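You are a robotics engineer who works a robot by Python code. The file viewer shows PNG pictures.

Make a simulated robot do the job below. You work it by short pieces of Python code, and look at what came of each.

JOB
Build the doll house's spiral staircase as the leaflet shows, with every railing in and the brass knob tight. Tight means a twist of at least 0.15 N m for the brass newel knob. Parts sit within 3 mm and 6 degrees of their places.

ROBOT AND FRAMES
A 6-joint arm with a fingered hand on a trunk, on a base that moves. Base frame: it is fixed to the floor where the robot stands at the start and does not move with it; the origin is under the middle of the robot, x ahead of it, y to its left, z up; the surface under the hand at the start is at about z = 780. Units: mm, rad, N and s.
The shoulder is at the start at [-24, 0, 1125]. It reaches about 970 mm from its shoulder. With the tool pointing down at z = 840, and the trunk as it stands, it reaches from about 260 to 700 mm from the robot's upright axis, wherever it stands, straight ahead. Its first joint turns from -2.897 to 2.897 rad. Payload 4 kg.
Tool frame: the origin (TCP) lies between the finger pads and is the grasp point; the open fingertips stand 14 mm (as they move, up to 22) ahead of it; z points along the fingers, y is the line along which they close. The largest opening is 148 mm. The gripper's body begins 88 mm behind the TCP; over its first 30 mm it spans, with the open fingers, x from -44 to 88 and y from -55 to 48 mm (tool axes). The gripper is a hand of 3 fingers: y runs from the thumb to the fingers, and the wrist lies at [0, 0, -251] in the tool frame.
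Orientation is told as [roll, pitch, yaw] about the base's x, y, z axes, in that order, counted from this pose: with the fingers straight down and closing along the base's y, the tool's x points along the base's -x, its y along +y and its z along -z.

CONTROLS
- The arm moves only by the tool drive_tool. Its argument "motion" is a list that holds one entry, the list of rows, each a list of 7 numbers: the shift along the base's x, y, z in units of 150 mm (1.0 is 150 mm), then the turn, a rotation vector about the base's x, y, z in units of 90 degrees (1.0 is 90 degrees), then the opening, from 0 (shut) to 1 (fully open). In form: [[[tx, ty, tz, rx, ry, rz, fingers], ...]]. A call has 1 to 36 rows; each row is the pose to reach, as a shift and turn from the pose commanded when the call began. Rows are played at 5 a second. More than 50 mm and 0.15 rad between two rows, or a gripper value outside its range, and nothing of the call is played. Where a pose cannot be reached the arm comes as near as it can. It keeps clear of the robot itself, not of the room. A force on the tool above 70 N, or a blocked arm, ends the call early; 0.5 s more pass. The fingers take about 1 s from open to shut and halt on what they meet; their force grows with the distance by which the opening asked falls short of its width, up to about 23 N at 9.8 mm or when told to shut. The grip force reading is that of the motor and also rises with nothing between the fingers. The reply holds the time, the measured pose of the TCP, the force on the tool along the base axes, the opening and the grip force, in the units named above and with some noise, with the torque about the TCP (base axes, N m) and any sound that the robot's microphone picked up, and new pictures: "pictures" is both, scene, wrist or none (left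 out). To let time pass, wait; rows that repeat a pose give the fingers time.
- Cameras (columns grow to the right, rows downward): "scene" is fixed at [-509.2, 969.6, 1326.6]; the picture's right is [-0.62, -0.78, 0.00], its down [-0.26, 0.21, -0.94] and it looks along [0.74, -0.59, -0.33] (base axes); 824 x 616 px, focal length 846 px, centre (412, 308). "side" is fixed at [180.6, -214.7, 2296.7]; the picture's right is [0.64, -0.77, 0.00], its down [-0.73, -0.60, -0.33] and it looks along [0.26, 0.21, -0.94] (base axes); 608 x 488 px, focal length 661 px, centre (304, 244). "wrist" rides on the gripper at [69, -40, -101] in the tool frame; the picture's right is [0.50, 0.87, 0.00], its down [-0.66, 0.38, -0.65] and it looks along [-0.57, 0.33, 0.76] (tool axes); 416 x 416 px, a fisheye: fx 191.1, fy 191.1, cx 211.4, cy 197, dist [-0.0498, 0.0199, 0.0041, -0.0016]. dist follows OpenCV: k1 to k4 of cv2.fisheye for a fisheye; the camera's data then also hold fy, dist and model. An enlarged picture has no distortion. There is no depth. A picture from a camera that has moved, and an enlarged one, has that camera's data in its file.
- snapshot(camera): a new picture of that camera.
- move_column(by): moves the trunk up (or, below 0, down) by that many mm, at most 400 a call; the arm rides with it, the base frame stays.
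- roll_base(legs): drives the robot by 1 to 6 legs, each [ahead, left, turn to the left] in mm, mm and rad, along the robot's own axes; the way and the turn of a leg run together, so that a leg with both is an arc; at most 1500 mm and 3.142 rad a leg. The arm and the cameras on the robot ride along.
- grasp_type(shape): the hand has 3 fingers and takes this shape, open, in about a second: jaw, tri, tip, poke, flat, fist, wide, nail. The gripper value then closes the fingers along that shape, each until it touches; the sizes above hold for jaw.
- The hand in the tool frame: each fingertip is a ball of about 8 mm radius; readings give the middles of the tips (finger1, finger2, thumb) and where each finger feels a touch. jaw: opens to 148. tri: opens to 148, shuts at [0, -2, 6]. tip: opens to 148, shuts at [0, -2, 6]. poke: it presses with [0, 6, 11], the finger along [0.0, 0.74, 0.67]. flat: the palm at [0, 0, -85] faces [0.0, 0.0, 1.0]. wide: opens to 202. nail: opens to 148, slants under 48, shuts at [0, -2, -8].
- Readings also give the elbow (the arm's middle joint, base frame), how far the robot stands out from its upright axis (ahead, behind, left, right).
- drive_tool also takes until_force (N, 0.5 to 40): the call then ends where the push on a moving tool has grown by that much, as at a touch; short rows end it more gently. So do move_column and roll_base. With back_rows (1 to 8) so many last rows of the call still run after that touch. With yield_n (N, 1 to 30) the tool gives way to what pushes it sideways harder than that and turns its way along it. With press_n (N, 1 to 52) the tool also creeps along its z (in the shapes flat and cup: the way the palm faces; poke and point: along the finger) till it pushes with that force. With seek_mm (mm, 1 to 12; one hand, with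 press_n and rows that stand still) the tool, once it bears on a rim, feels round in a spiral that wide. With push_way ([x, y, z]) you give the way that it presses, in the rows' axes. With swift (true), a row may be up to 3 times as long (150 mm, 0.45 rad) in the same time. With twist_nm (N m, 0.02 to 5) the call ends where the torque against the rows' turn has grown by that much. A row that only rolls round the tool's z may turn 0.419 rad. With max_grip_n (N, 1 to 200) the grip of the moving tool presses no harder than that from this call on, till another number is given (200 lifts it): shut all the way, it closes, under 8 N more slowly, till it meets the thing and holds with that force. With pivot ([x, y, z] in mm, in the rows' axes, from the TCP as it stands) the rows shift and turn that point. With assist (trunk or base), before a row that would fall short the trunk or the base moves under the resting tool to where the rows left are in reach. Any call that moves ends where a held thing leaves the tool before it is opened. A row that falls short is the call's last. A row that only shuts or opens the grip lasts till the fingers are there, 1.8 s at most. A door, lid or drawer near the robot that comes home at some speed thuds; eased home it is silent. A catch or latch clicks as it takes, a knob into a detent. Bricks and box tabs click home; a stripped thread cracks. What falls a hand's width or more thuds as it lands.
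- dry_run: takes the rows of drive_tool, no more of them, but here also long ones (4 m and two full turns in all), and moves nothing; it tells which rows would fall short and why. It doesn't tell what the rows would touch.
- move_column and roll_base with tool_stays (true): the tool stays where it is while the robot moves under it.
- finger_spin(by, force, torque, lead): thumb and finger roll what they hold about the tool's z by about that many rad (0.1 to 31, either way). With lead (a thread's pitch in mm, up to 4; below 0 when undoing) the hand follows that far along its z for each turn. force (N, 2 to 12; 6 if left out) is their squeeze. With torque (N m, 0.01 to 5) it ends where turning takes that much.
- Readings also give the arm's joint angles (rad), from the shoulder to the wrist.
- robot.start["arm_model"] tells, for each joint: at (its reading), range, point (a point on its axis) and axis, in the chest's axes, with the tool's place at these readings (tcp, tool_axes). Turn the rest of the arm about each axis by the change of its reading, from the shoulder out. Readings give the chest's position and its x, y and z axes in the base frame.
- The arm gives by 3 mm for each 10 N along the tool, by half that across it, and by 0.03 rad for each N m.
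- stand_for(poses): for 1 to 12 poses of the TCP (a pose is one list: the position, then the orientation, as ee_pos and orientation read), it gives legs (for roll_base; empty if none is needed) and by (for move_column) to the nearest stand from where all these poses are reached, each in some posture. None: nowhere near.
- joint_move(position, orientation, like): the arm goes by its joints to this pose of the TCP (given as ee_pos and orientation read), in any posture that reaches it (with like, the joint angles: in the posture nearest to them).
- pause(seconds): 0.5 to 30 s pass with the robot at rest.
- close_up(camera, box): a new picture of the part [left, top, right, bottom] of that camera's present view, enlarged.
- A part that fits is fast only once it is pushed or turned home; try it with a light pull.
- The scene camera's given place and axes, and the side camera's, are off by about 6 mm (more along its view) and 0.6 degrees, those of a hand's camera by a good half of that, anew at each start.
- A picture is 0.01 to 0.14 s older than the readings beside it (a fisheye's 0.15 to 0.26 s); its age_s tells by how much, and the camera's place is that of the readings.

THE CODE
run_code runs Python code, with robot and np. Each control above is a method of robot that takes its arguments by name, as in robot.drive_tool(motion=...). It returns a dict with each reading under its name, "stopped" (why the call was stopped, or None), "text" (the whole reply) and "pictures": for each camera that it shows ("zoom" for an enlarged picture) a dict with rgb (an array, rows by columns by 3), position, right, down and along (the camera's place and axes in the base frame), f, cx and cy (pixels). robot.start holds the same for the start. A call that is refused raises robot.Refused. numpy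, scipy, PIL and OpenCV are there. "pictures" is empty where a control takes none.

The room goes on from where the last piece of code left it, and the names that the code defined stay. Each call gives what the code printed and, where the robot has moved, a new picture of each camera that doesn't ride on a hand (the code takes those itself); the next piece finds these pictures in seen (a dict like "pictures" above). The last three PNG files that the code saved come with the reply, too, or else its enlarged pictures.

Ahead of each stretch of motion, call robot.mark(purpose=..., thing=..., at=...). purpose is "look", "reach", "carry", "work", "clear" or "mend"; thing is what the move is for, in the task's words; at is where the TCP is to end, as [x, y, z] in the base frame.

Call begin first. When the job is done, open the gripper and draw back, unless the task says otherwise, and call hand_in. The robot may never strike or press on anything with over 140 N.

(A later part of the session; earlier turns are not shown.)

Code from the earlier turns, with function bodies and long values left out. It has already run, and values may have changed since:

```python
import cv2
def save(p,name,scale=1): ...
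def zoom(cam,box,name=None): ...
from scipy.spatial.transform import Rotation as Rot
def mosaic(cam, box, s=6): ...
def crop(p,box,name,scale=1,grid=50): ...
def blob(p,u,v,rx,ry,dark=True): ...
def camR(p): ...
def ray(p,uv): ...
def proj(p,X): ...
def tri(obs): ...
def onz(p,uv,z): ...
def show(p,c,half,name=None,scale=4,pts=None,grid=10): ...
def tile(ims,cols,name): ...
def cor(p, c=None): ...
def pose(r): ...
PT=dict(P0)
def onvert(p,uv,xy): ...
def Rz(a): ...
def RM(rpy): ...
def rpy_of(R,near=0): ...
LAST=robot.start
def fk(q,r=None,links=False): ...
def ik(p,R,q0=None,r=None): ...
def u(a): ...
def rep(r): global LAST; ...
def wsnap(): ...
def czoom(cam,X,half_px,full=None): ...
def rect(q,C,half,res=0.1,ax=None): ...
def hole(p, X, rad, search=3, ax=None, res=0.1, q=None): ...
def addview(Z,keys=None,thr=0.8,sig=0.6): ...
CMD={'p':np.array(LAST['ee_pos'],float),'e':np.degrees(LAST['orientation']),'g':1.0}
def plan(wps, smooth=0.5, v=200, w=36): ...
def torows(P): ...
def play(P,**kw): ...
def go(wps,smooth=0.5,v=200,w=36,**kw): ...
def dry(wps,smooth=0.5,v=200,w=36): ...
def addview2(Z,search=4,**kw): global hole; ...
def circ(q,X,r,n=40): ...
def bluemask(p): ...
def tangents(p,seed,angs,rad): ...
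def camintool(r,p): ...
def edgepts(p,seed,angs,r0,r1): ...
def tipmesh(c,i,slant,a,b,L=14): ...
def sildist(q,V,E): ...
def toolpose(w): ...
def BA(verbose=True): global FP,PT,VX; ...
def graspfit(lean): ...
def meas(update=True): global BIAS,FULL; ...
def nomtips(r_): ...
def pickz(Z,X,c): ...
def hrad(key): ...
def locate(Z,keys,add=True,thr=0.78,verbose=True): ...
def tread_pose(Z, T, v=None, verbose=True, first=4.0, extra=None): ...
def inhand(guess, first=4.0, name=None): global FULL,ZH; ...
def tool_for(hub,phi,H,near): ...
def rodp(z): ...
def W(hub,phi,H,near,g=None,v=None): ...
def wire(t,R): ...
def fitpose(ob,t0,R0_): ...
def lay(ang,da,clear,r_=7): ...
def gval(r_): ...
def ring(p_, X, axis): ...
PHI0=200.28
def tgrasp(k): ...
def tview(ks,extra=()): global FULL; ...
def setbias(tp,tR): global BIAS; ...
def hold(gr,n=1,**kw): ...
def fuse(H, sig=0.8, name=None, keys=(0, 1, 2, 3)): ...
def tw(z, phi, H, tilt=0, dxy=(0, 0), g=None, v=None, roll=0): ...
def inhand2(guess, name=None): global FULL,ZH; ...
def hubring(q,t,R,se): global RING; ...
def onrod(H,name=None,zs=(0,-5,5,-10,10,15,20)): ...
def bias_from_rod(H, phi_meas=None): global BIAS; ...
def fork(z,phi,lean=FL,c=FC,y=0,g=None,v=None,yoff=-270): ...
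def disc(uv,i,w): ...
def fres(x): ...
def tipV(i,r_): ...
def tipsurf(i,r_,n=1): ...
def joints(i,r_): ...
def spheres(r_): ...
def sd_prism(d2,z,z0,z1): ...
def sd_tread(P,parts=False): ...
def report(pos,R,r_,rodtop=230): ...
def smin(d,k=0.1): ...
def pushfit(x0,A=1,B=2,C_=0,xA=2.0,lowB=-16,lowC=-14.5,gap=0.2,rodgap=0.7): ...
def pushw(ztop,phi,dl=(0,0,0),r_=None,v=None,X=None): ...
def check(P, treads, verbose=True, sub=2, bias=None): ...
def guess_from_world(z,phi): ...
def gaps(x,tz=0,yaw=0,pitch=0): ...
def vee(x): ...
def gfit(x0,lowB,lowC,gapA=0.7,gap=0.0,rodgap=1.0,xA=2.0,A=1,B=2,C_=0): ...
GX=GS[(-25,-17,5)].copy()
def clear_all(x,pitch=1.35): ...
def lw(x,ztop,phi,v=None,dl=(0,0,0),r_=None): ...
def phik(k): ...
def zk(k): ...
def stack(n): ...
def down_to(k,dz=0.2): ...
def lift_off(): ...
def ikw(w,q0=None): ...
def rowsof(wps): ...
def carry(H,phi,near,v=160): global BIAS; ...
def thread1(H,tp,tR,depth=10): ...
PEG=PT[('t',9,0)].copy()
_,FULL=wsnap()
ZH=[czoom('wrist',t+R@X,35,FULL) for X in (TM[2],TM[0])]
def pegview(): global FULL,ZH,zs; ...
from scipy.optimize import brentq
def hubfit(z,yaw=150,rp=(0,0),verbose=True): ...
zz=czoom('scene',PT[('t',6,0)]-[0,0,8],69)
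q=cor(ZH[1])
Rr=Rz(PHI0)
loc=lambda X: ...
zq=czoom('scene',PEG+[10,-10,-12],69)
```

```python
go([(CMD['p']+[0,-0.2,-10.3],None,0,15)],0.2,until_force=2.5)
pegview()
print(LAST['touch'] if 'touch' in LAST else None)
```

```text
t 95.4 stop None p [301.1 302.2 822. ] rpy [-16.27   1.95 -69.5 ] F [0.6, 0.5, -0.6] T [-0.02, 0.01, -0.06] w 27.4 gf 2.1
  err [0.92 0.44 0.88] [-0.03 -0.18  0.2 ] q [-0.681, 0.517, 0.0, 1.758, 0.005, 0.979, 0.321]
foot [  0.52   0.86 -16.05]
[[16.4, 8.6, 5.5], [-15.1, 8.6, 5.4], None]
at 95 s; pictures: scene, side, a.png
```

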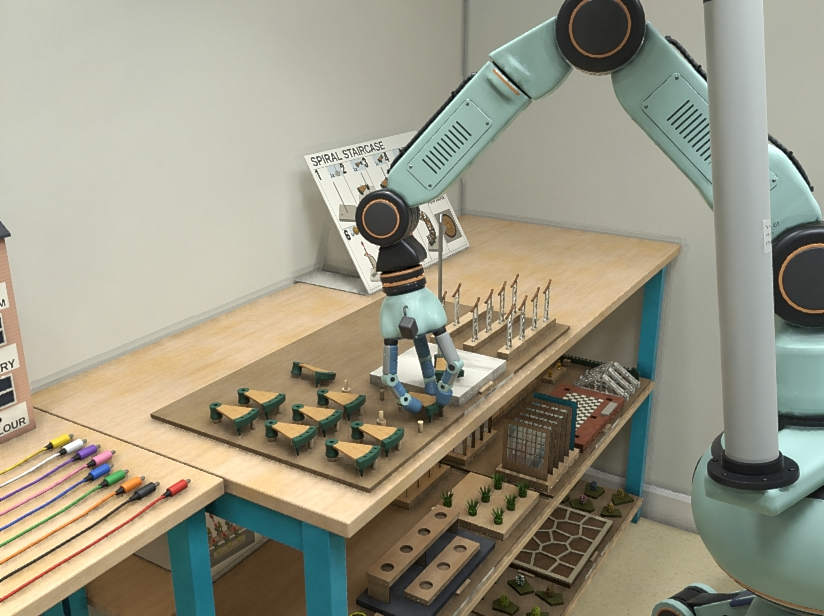

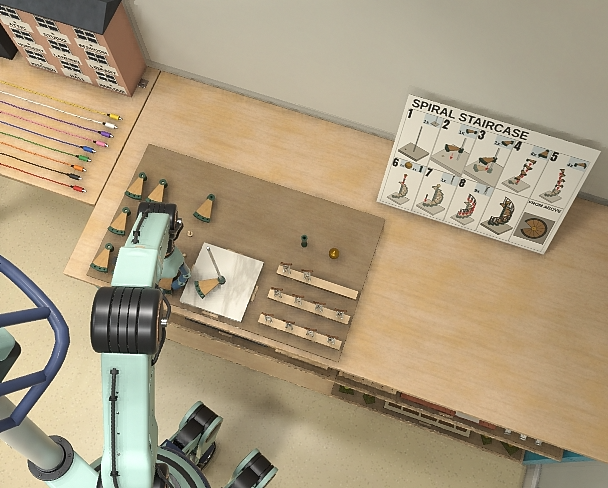

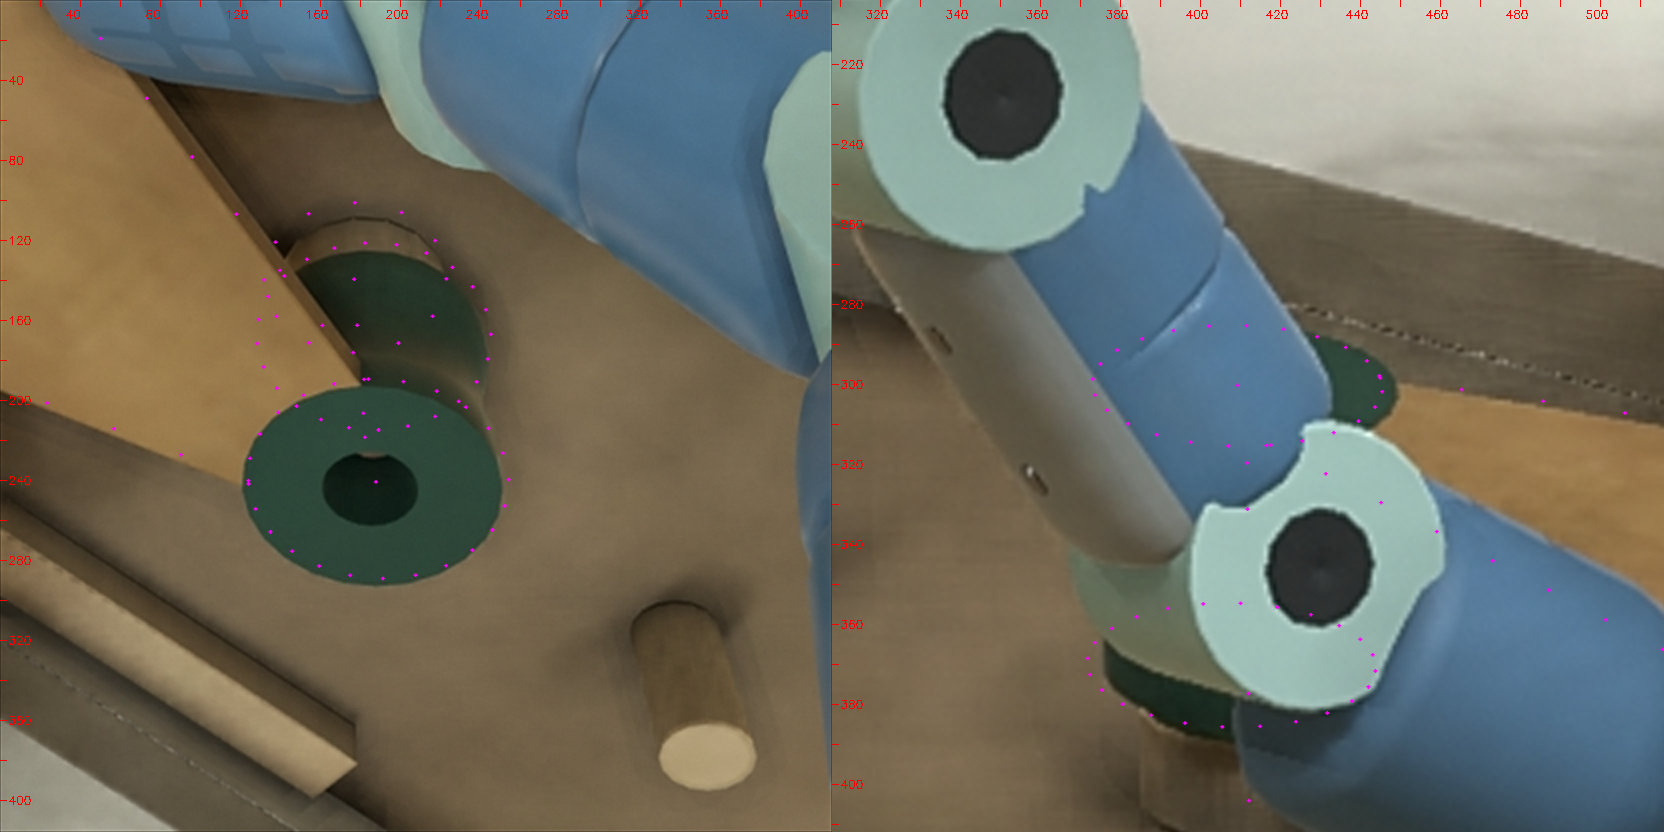

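```python
HZ=-6.5
def hgrasp(hub,phi,yoff=150,near=0):
    y=phi+yoff;y+=360*round((near-y)/360)
    return np.array(hub)+[0,0,HZ],np.array([0,0,y])
BIAS=np.zeros(6)
ph,eh=hgrasp(PEG,PHI0-1)
p=CMD['p'].copy();e=CMD['e'].copy()
hold(gval(28))
wps=[(p+[0,0,16],e+[3,0,0],gval(28),60),(p*0.5+ph*0.5+[0,0,30],(e+eh)/2,gval(25)),(ph+[0,0,26],eh,gval(20.5))]
P=plan(wps,0.4,w=45);check(P,[])
sd_=[min(sd_tread((np.concatenate([tipsurf(i,s[6]*74+8)[::5] for i in range(3)])@RM(s[3:6]).T+s[:3]-PEG)@Rz(PHI0-1))) for s in P];print(np.round(sd_,1))
```

```text
t 96.4 stop None p [300.8 302.2 821.9] rpy [-16.27   1.95 -69.5 ] F [-0.1, 0.3, 0.4] T [-0.03, -0.01, -0.01] w 38.9 gf 0.1
  err [0.62 0.44 0.78] [-0.03 -0.18  0.2 ] q [-0.681, 0.517, 0.0, 1.759, 0.005, 0.979, 0.321]
  rod [57.9 58.6 59.4 62.  67.5 74.7 74.8 73.6 71.6 69.4 68.1]
  tread [99. 99. 99. 99. 99. 99. 99. 99. 99. 99. 99.]
  base min -5.3
[ 2.5  4.7  9.  11.2 12.8 12.3 11.5 10.1 10.  10.   9.3]
at 96 s; pictures: scene, side
```

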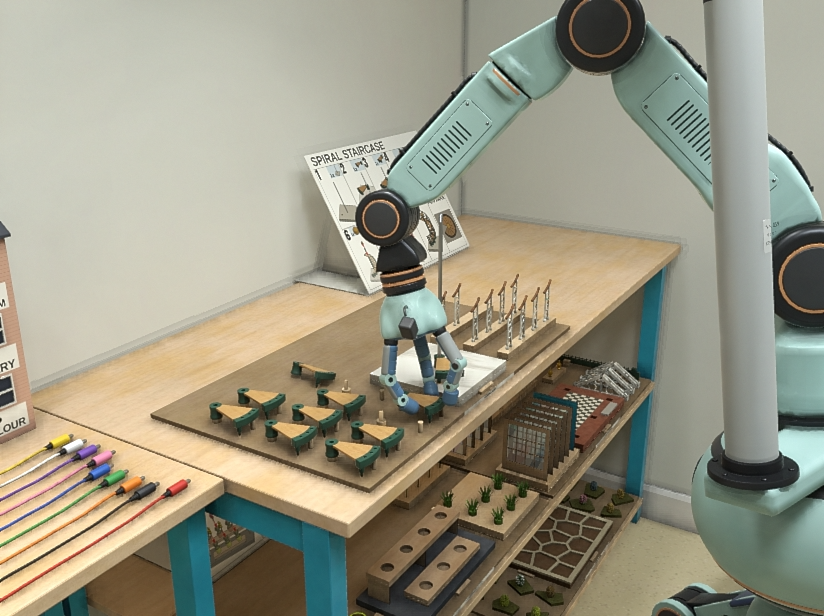

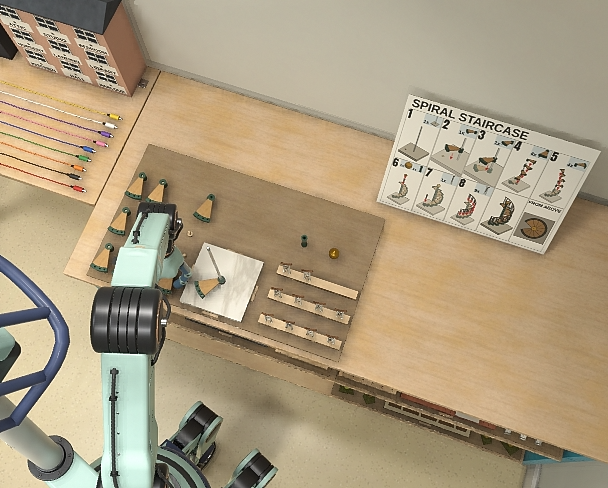

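```python
robot.mark(purpose='reach',thing='second tread, by its hub',at=ph.tolist())
play(P)
def gw(hub,phi):
    tp,tR=toolpose(wsnap()[1]);return (tR.T@(hub-tp),tR.T@Rz(phi))
H0=inhand(gw(PEG,PHI0-1),name='a.png');tp,tR=toolpose(FULL);print(tp+tR@H0[0]-PEG,Rot.from_matrix(tR@H0[1]).as_euler('xyz',degrees=True))
```

```text
t 99.0 stop None p [344.1 316.  834.1] rpy [ -0.17   0.   -10.37] F [-0.5, -0.5, -0.1] T [0.0, 0.01, -0.02] w 24.3 gf 0.1
  err [ 1.62 -0.86 -0.32] [-0.17  0.    0.35] q [-0.716, 0.438, 0.0, 1.829, -0.185, 0.742, -0.546]
  tread holes [(0, 0.88), (1, 0.91), (2, 0.94), (3, 0.92)] res 0.11
  tool in tread [-0.48  0.26 18.87] [ -0.     0.67 151.6 ]
[1.65 0.71 0.11] [   0.38    0.6  -161.99]
at 99 s; pictures: scene, side, a.png
```

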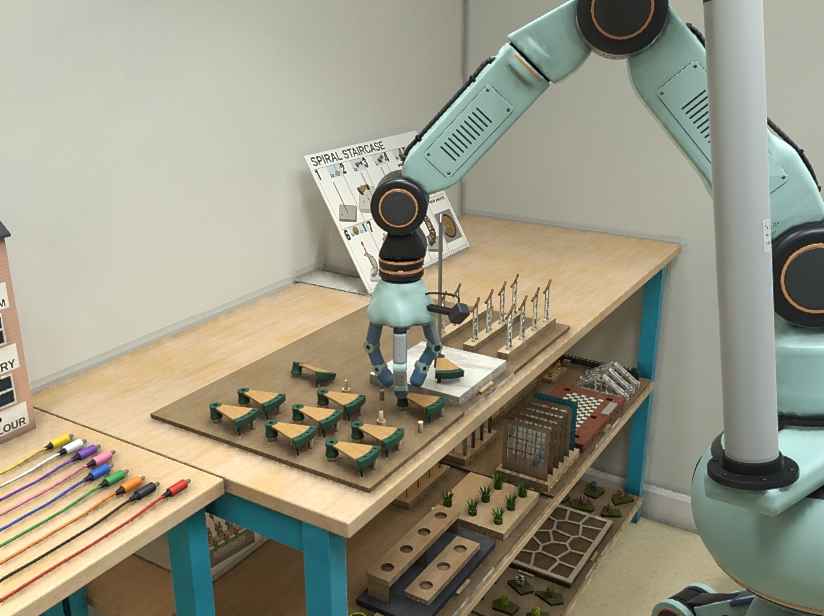

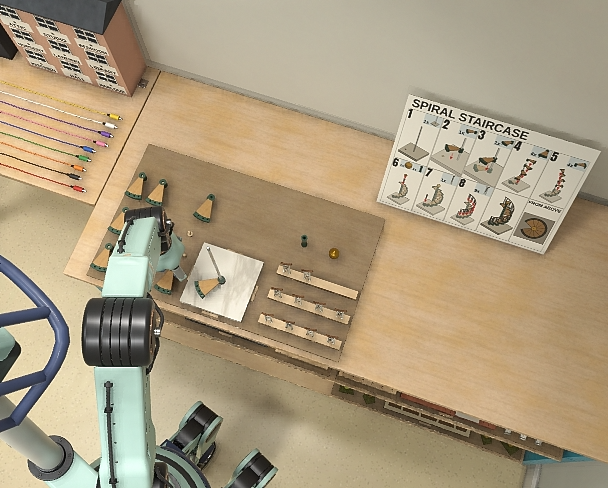

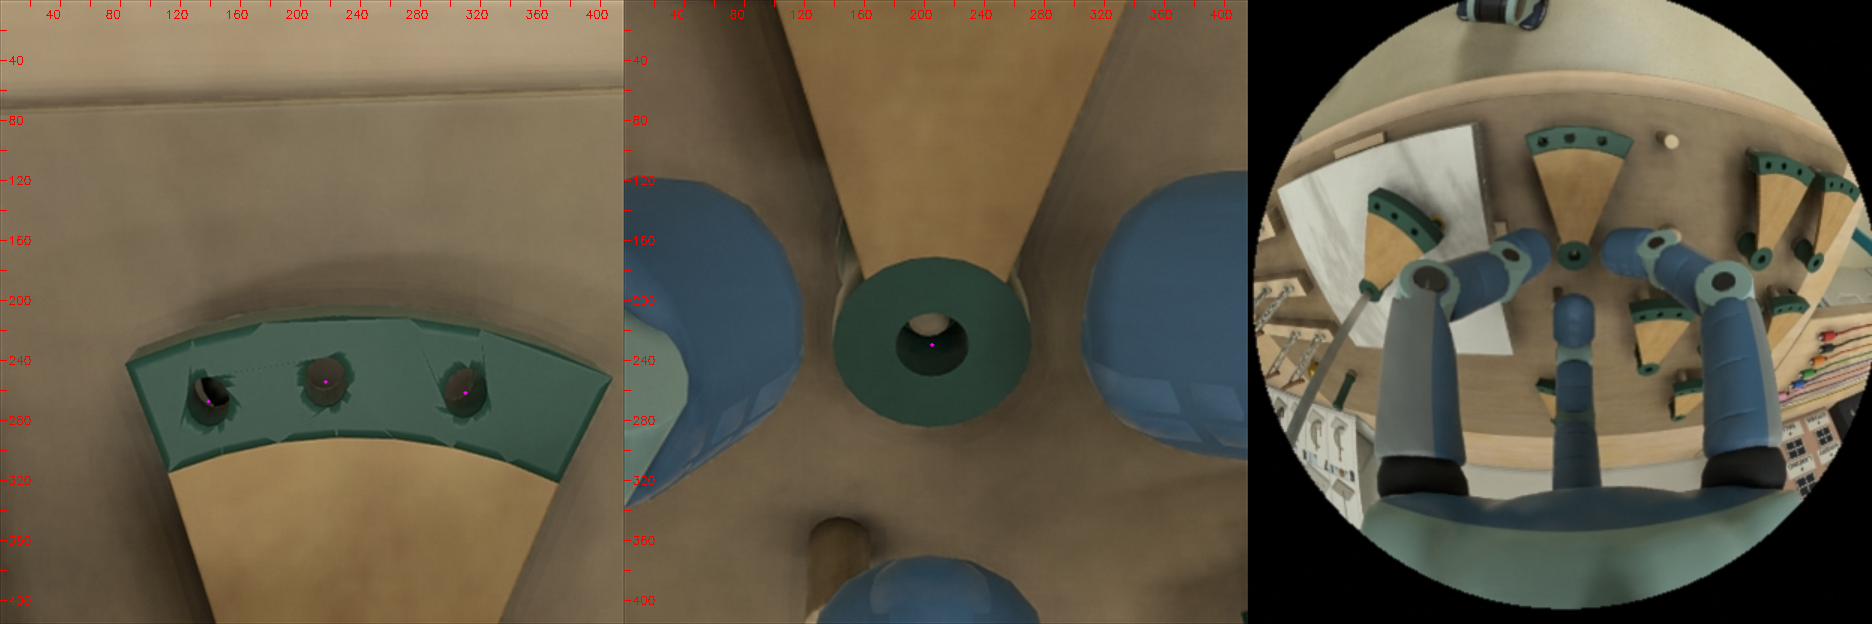

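```python
def to_local(H,target):
    # shift that brings the TCP to this place in the tread's frame
    tp,tR=toolpose(FULL);return (tR@H[1])@(np.array(target)-(-H[1].T@H[0]))
d=to_local(H0,[0,0,HZ]);print(d)
r=go([(CMD['p']+d*[0.5,0.5,1],None,None,25)],0.2,until_force=3)
H0=inhand((np.array([0,0,HZ]),H0[1]),name='a.png')
```

```text
[ -0.23   0.02 -25.38]
t 100.8 stop None p [342.6 316.9 808.9] rpy [ -0.17   0.   -10.49] F [0.1, 0.1, -0.2] T [-0.04, -0.01, -0.02] w 24.3 gf 0.3
  err [ 0.23  0.03 -0.14] [-0.17  0.    0.23] q [-0.712, 0.485, 0.0, 1.84, -0.195, 0.684, -0.532]
  tread holes [(0, 0.91), (1, 0.92), (2, 0.93), (3, 0.92)] res 0.12
  tool in tread [-0.63 -0.16 -6.3 ] [ -0.2    0.14 151.99]
at 101 s; pictures: scene, side, a.png
```

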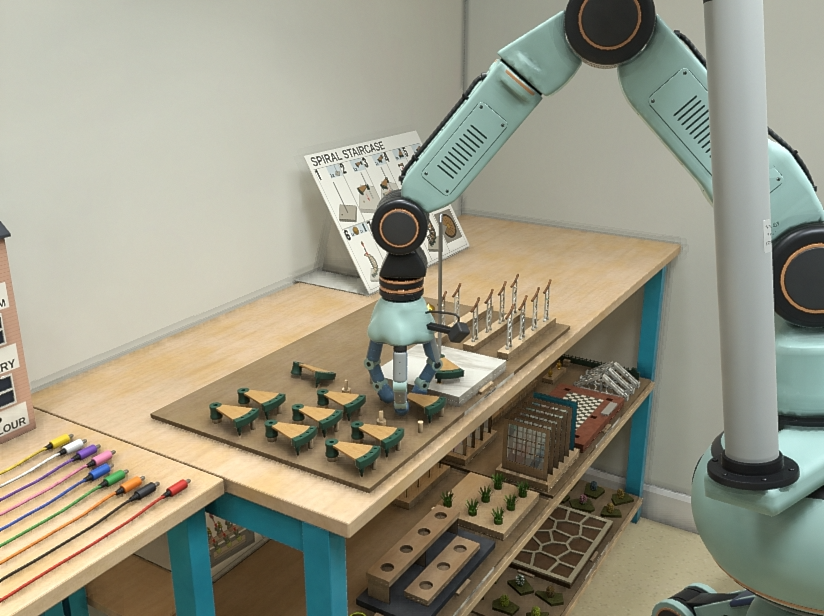

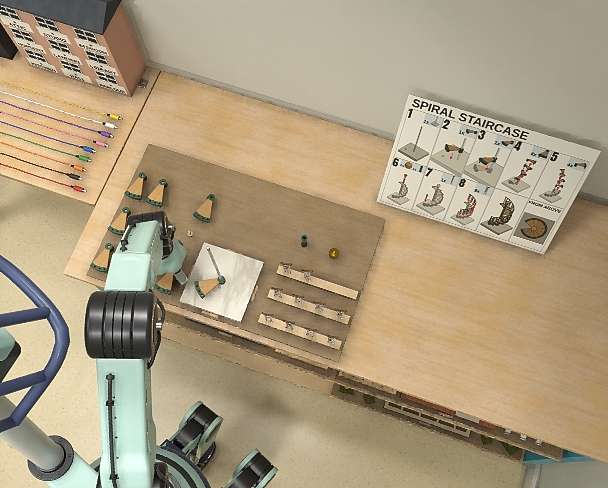

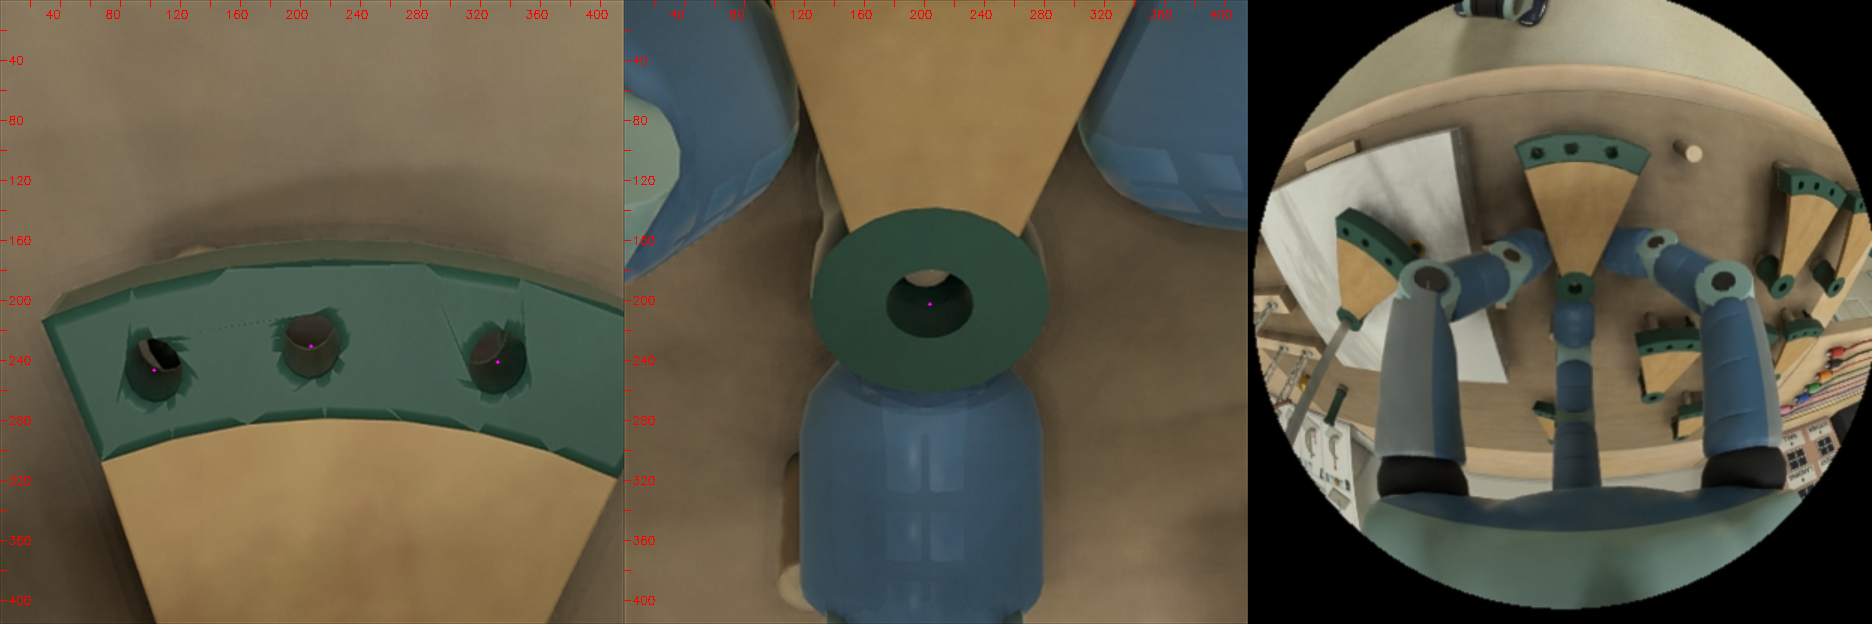

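```python
def touches(H):
    T=LAST.get('touch') or [None]*3
    print('  tip radii',np.hypot(*np.array(LAST['fingertips'])[:,:2].T).round(1),'touch in tread',[None if t is None else ((np.array(t)-H[0])@H[1]).round(1).tolist() for t in T])
r=hold(0,max_grip_n=7)
H1=inhand(H0,name='a.png');touches(H1)
```

```text
t 101.9 stop None p [342.5 316.6 808.9] rpy [ -0.17   0.   -10.49] F [-0.5, -0.7, -0.6] T [-0.02, 0.02, 0.03] w 12.4 gf 5.1
  err [ 0.13 -0.27 -0.14] [-0.17  0.    0.23] q [-0.712, 0.485, 0.0, 1.841, -0.197, 0.684, -0.532]
  tread holes [(0, 0.91), (1, 0.92), (2, 0.93), (3, 0.91)] res 0.15
  tool in tread [-0.84 -0.09 -7.39] [  0.12  -0.33 151.22]
  tip radii [14.6 13.9 14.1] touch in tread [[3.3, -6.8, -13.5], [-9.5, -0.2, -13.7], [2.6, 7.1, -13.5]]
at 102 s; pictures: scene, side, a.png
```

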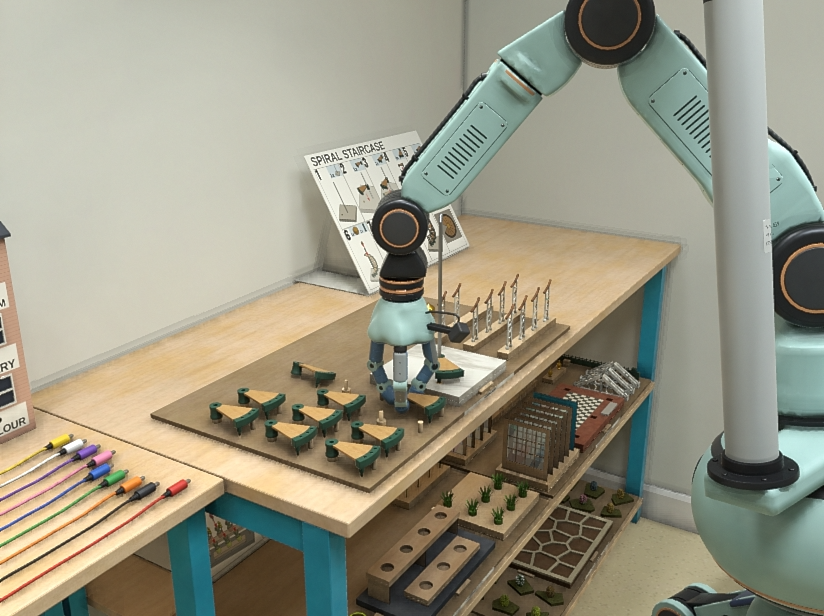

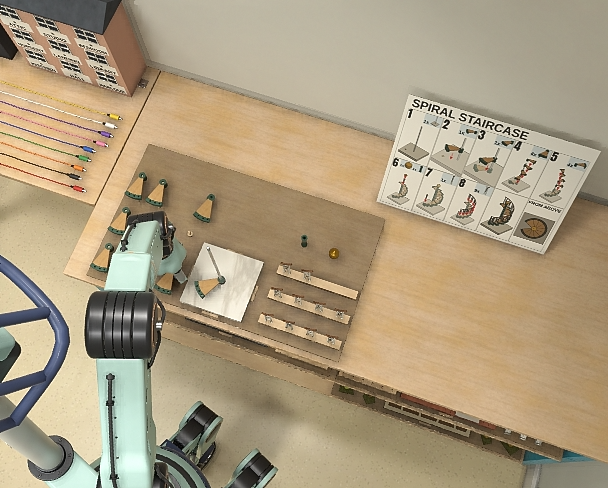

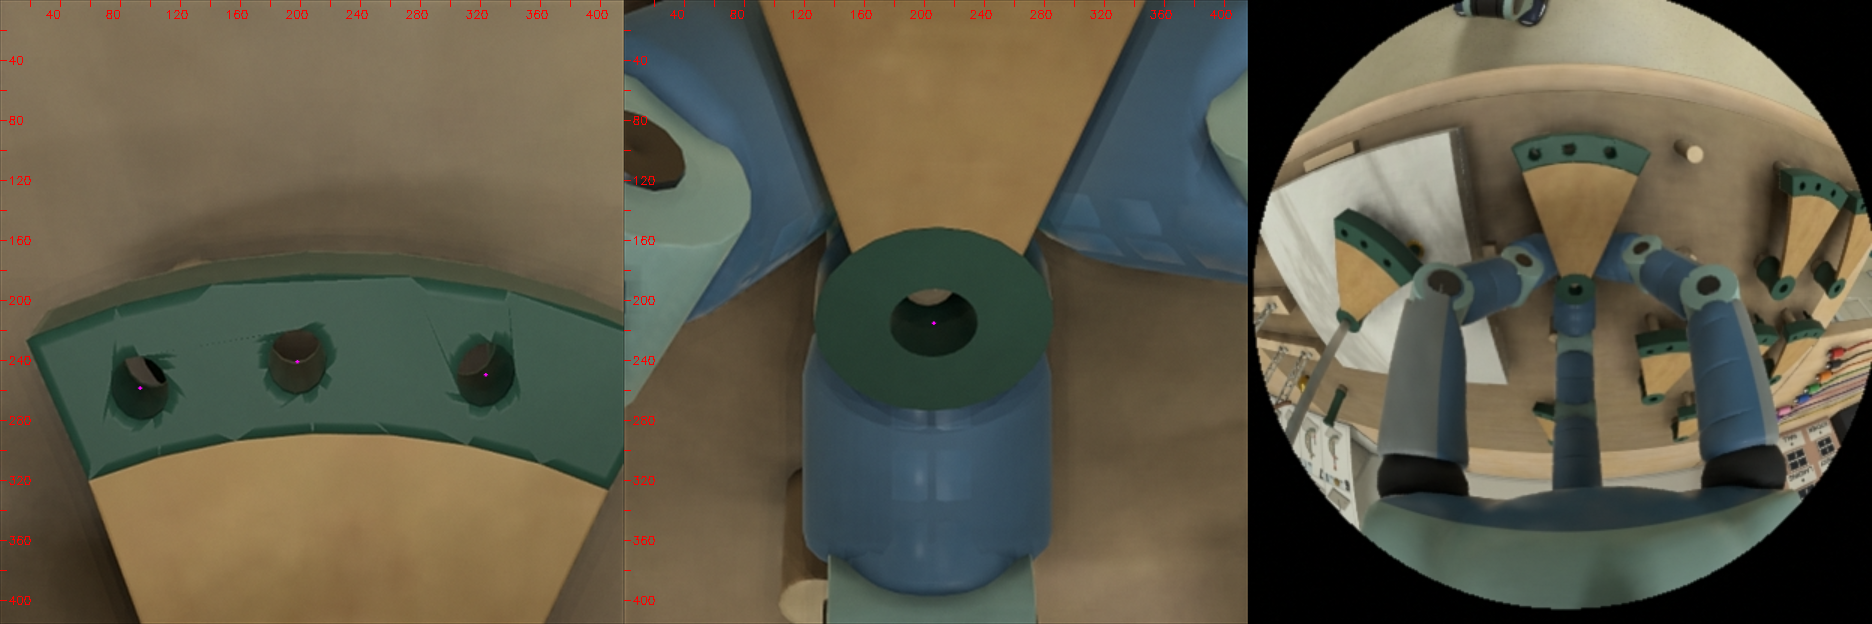

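```python
robot.mark(purpose='carry',thing='second tread',at=lw(GX,zk(2),phik(2))[0].tolist())
p=CMD['p'].copy();go([(p+[0,0,12],None,0,25),(p+[0,0,26],None,0,50)],0.3)
H2=inhand(H1,name='a.png');touches(H2)
```

```text
t 103.4 stop None p [342.7 315.7 834.9] rpy [ -0.17   0.   -10.49] F [-0.8, 0.8, -0.3] T [-0.03, -0.03, -0.05] w 12.0 gf 5.0
  err [ 0.33 -1.17 -0.14] [-0.17  0.    0.23] q [-0.717, 0.436, 0.0, 1.833, -0.185, 0.74, -0.541]
  tread holes [(0, 0.98), (1, 0.93), (2, 0.94), (3, 0.91)] res 0.05
  tool in tread [-0.49  0.51 -8.22] [ -2.1    2.71 151.28]
  tip radii [14.6 14.8 14.1] touch in tread [[4.0, -5.7, -14.1], [-8.6, -0.7, -15.0], [3.5, 7.8, -13.6]]
at 103 s; pictures: scene, side, a.png
```

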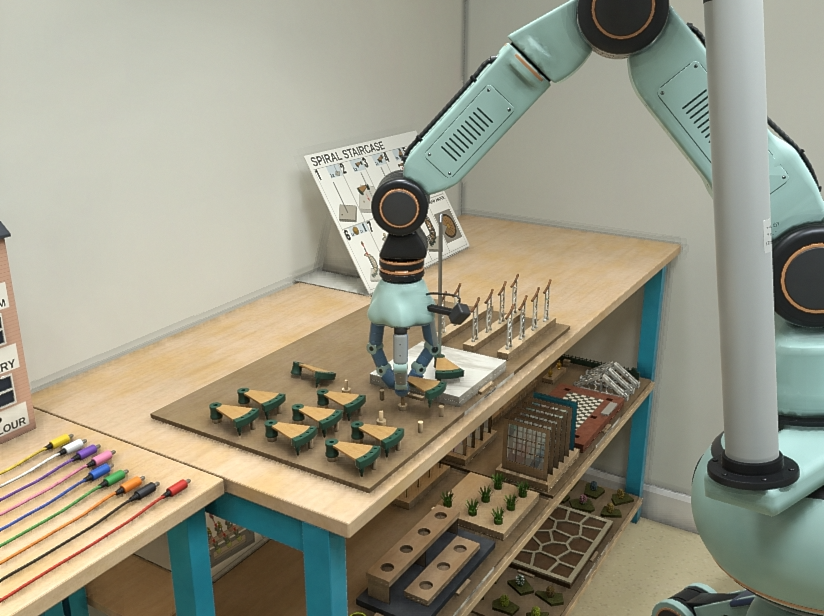

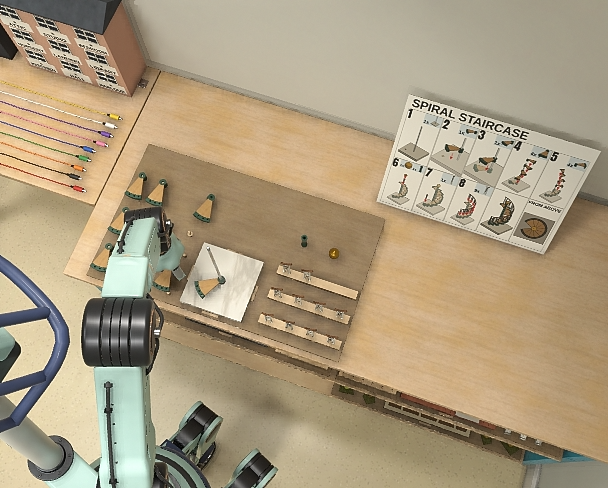

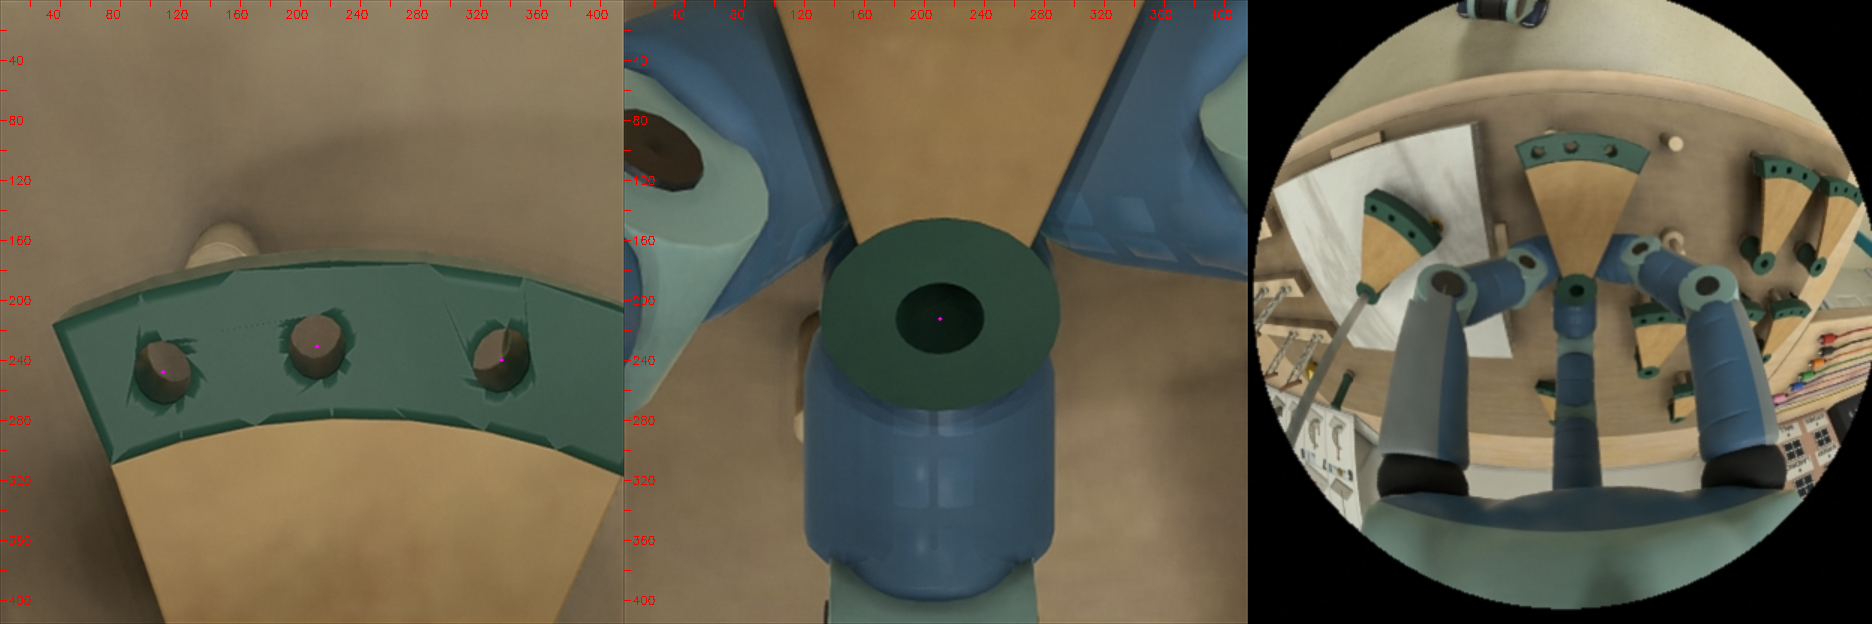

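```python
P=carry(H2,phik(2),-25);play(P,max_grip_n=10)
H3=inhand(H2,name='a.png');touches(H3);tp,tR=fuse(H3,name='b.png');setbias(tp,tR);print(BIAS)
```

```text
14 rod clearance 2.5
[[69.0, -34.0], [54.0, -10.0], [33.0, 7.0], [15.0, 14.0], [3.0, 12.0], [0.0, 8.0], [0.0, 6.0]]
t 106.6 stop None p [ 393.9  208.1 1063.8] rpy [ -2.41   2.81 -23.26] F [0.3, 0.3, 0.6] T [0.0, -0.04, -0.02] w 11.6 gf 10.2
  err [ 0.29 -0.    1.42] [-0.3   0.1   0.16] q [-0.504, 0.147, 0.0, 1.531, -0.079, 1.363, -0.648]
  tread holes [(0, 0.97), (1, 0.94), (2, 0.86), (3, 0.89)] res 1.9
  tool in tread [-0.17  0.4  -8.36] [ -1.03   2.12 152.25]
  tip radii [14.6 14.8 12.7] touch in tread [[3.2, -7.7, -13.9], [-8.4, -0.2, -13.8], [4.6, 7.1, -13.8]]
  fuse [('side', 2, 0.95), ('side', 3, 0.94)] x [-0.39 -0.11 -0.08  0.   -0.01 -0.  ] res 0.1
  hub-rod [ 0.31 -0.28] z 1071.35 foot-rod [-0.07 -0.59] tread rpy [   0.89   -1.27 -175.49]
[-0.2  -0.35  0.61 -0.3   0.12  0.13]
at 107 s; pictures: scene, side, a.png, b.png
```

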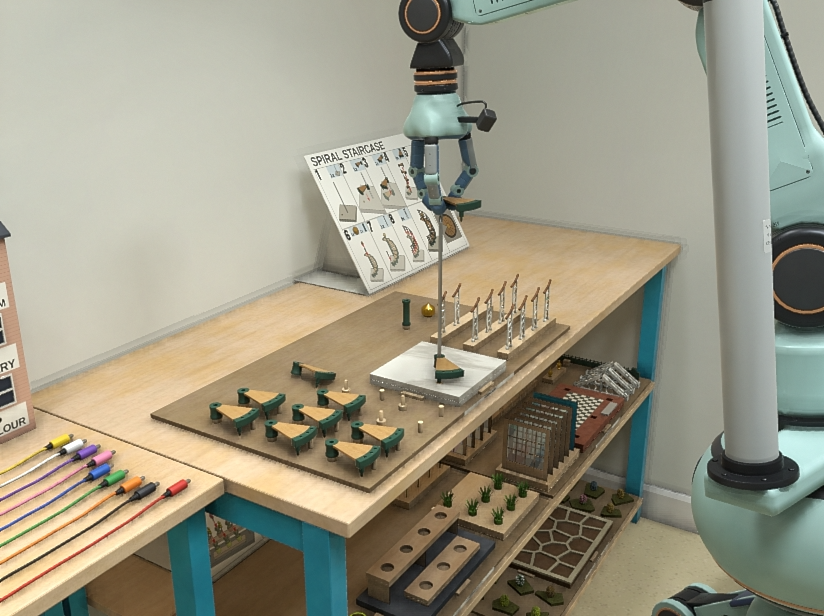

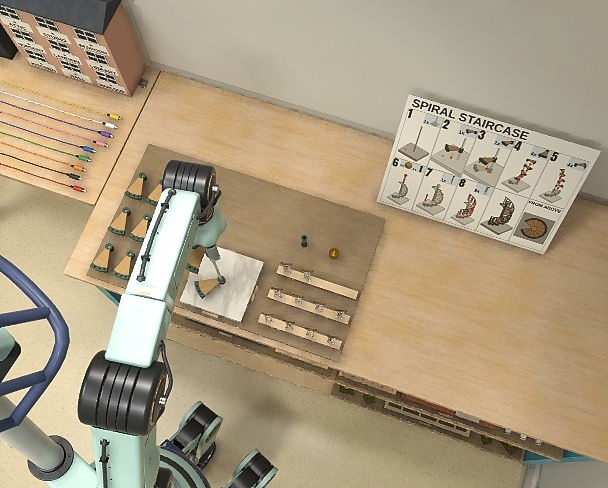

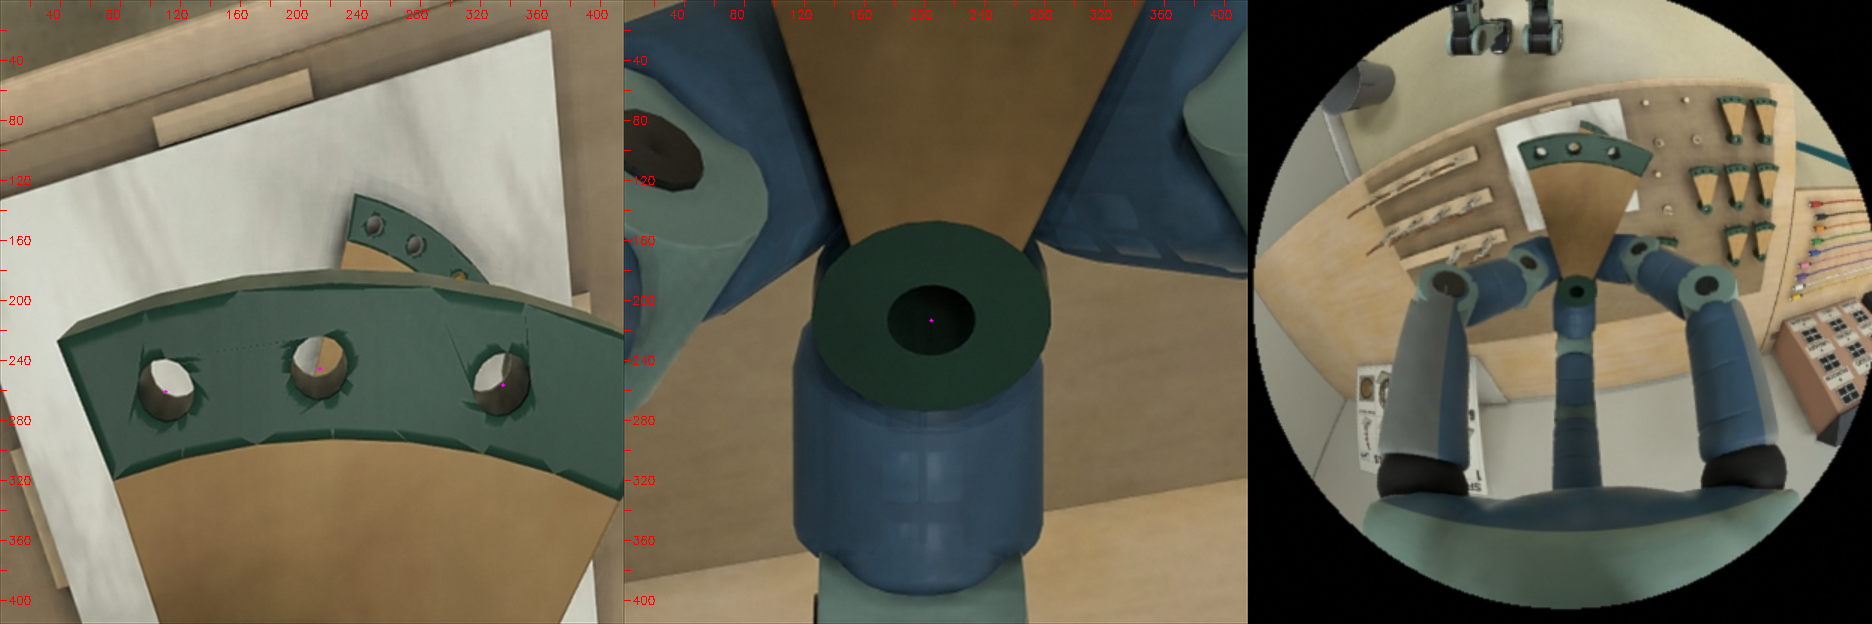

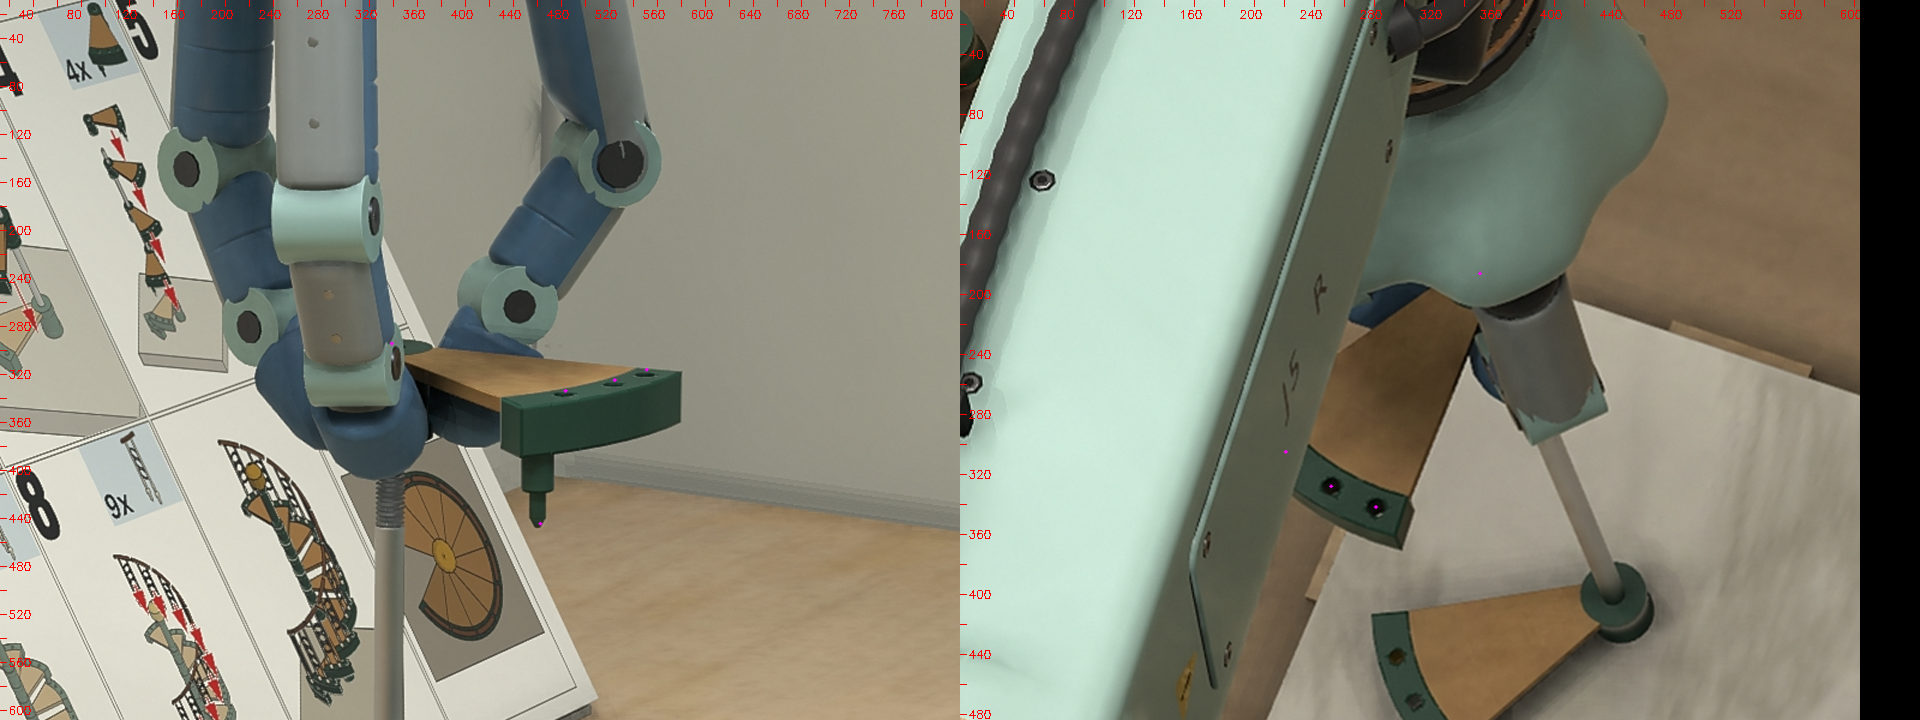

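```python
def hole(p,X,rad,search=3,ax=None,res=0.1,q=None):
    q=q or cor(p); half=rad+1.2+search
    uv=proj(q,X);H,W=p['rgb'].shape[:2]
    if not(5<uv[0]<W-5 and 5<uv[1]<H-5): return None
    im,G=rect(q,X,half,res,ax); g=im.astype(np.float32)
    m=int(round((rad+1.2)/res)); yy,xx=np.mgrid[-m:m+1,-m:m+1]*res; rr=np.hypot(xx,yy)
    t=np.clip((rr-rad)/0.3+.5,0,1).astype(np.float32)
    gr=g[...,1]-g[...,0];ok=(gr>0.15*g[...,1])&(g[...,1]>20)
    if ok.sum()<50: return None
    G0=np.percentile(g[...,1][ok],45);D0=np.percentile(gr[ok],45)
    f=np.ascontiguousarray(np.clip(np.minimum(g[...,1]/G0*1.15,gr/D0*1.15),0.25,1).astype(np.float32))
    s=cv2.matchTemplate(f,t,cv2.TM_CCOEFF_NORMED)
    j,i=np.unravel_index(np.argmax(s),s.shape)
    if i in(0,s.shape[1]-1) or j in (0,s.shape[0]-1): return None
    dx=.5*(s[j,i-1]-s[j,i+1])/(s[j,i-1]-2*s[j,i]+s[j,i+1]);dy=.5*(s[j-1,i]-s[j+1,i])/(s[j-1,i]-2*s[j,i]+s[j+1,i])
    P=G[j+m,i+m]+dx*(G[0,1]-G[0,0])+dy*(G[1,0]-G[0,0])
    return proj(q,P),P,s[j,i]
H3=inhand(H3,name='a.png');tp,tR=fuse(H3,name='b.png');setbias(tp,tR);print(BIAS)
```

```text
tread holes [(0, 0.97), (1, 0.98), (2, 0.96), (3, 0.96)] res 0.58
  tool in tread [-0.1   0.61 -8.32] [ -2.47   1.86 152.13]
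  fuse [('side', 2, 0.96), ('side', 3, 0.96)] x [-0.35  0.1  -0.01 -0.   -0.   -0.01] res 0.2
  hub-rod [ 0.36 -0.07] z 1071.39 foot-rod [0.08 0.07] tread rpy [  -0.51   -0.84 -175.43]
[-0.16 -0.15  0.68 -0.31  0.12  0.12]
at 107 s; pictures: a.png, b.png
```

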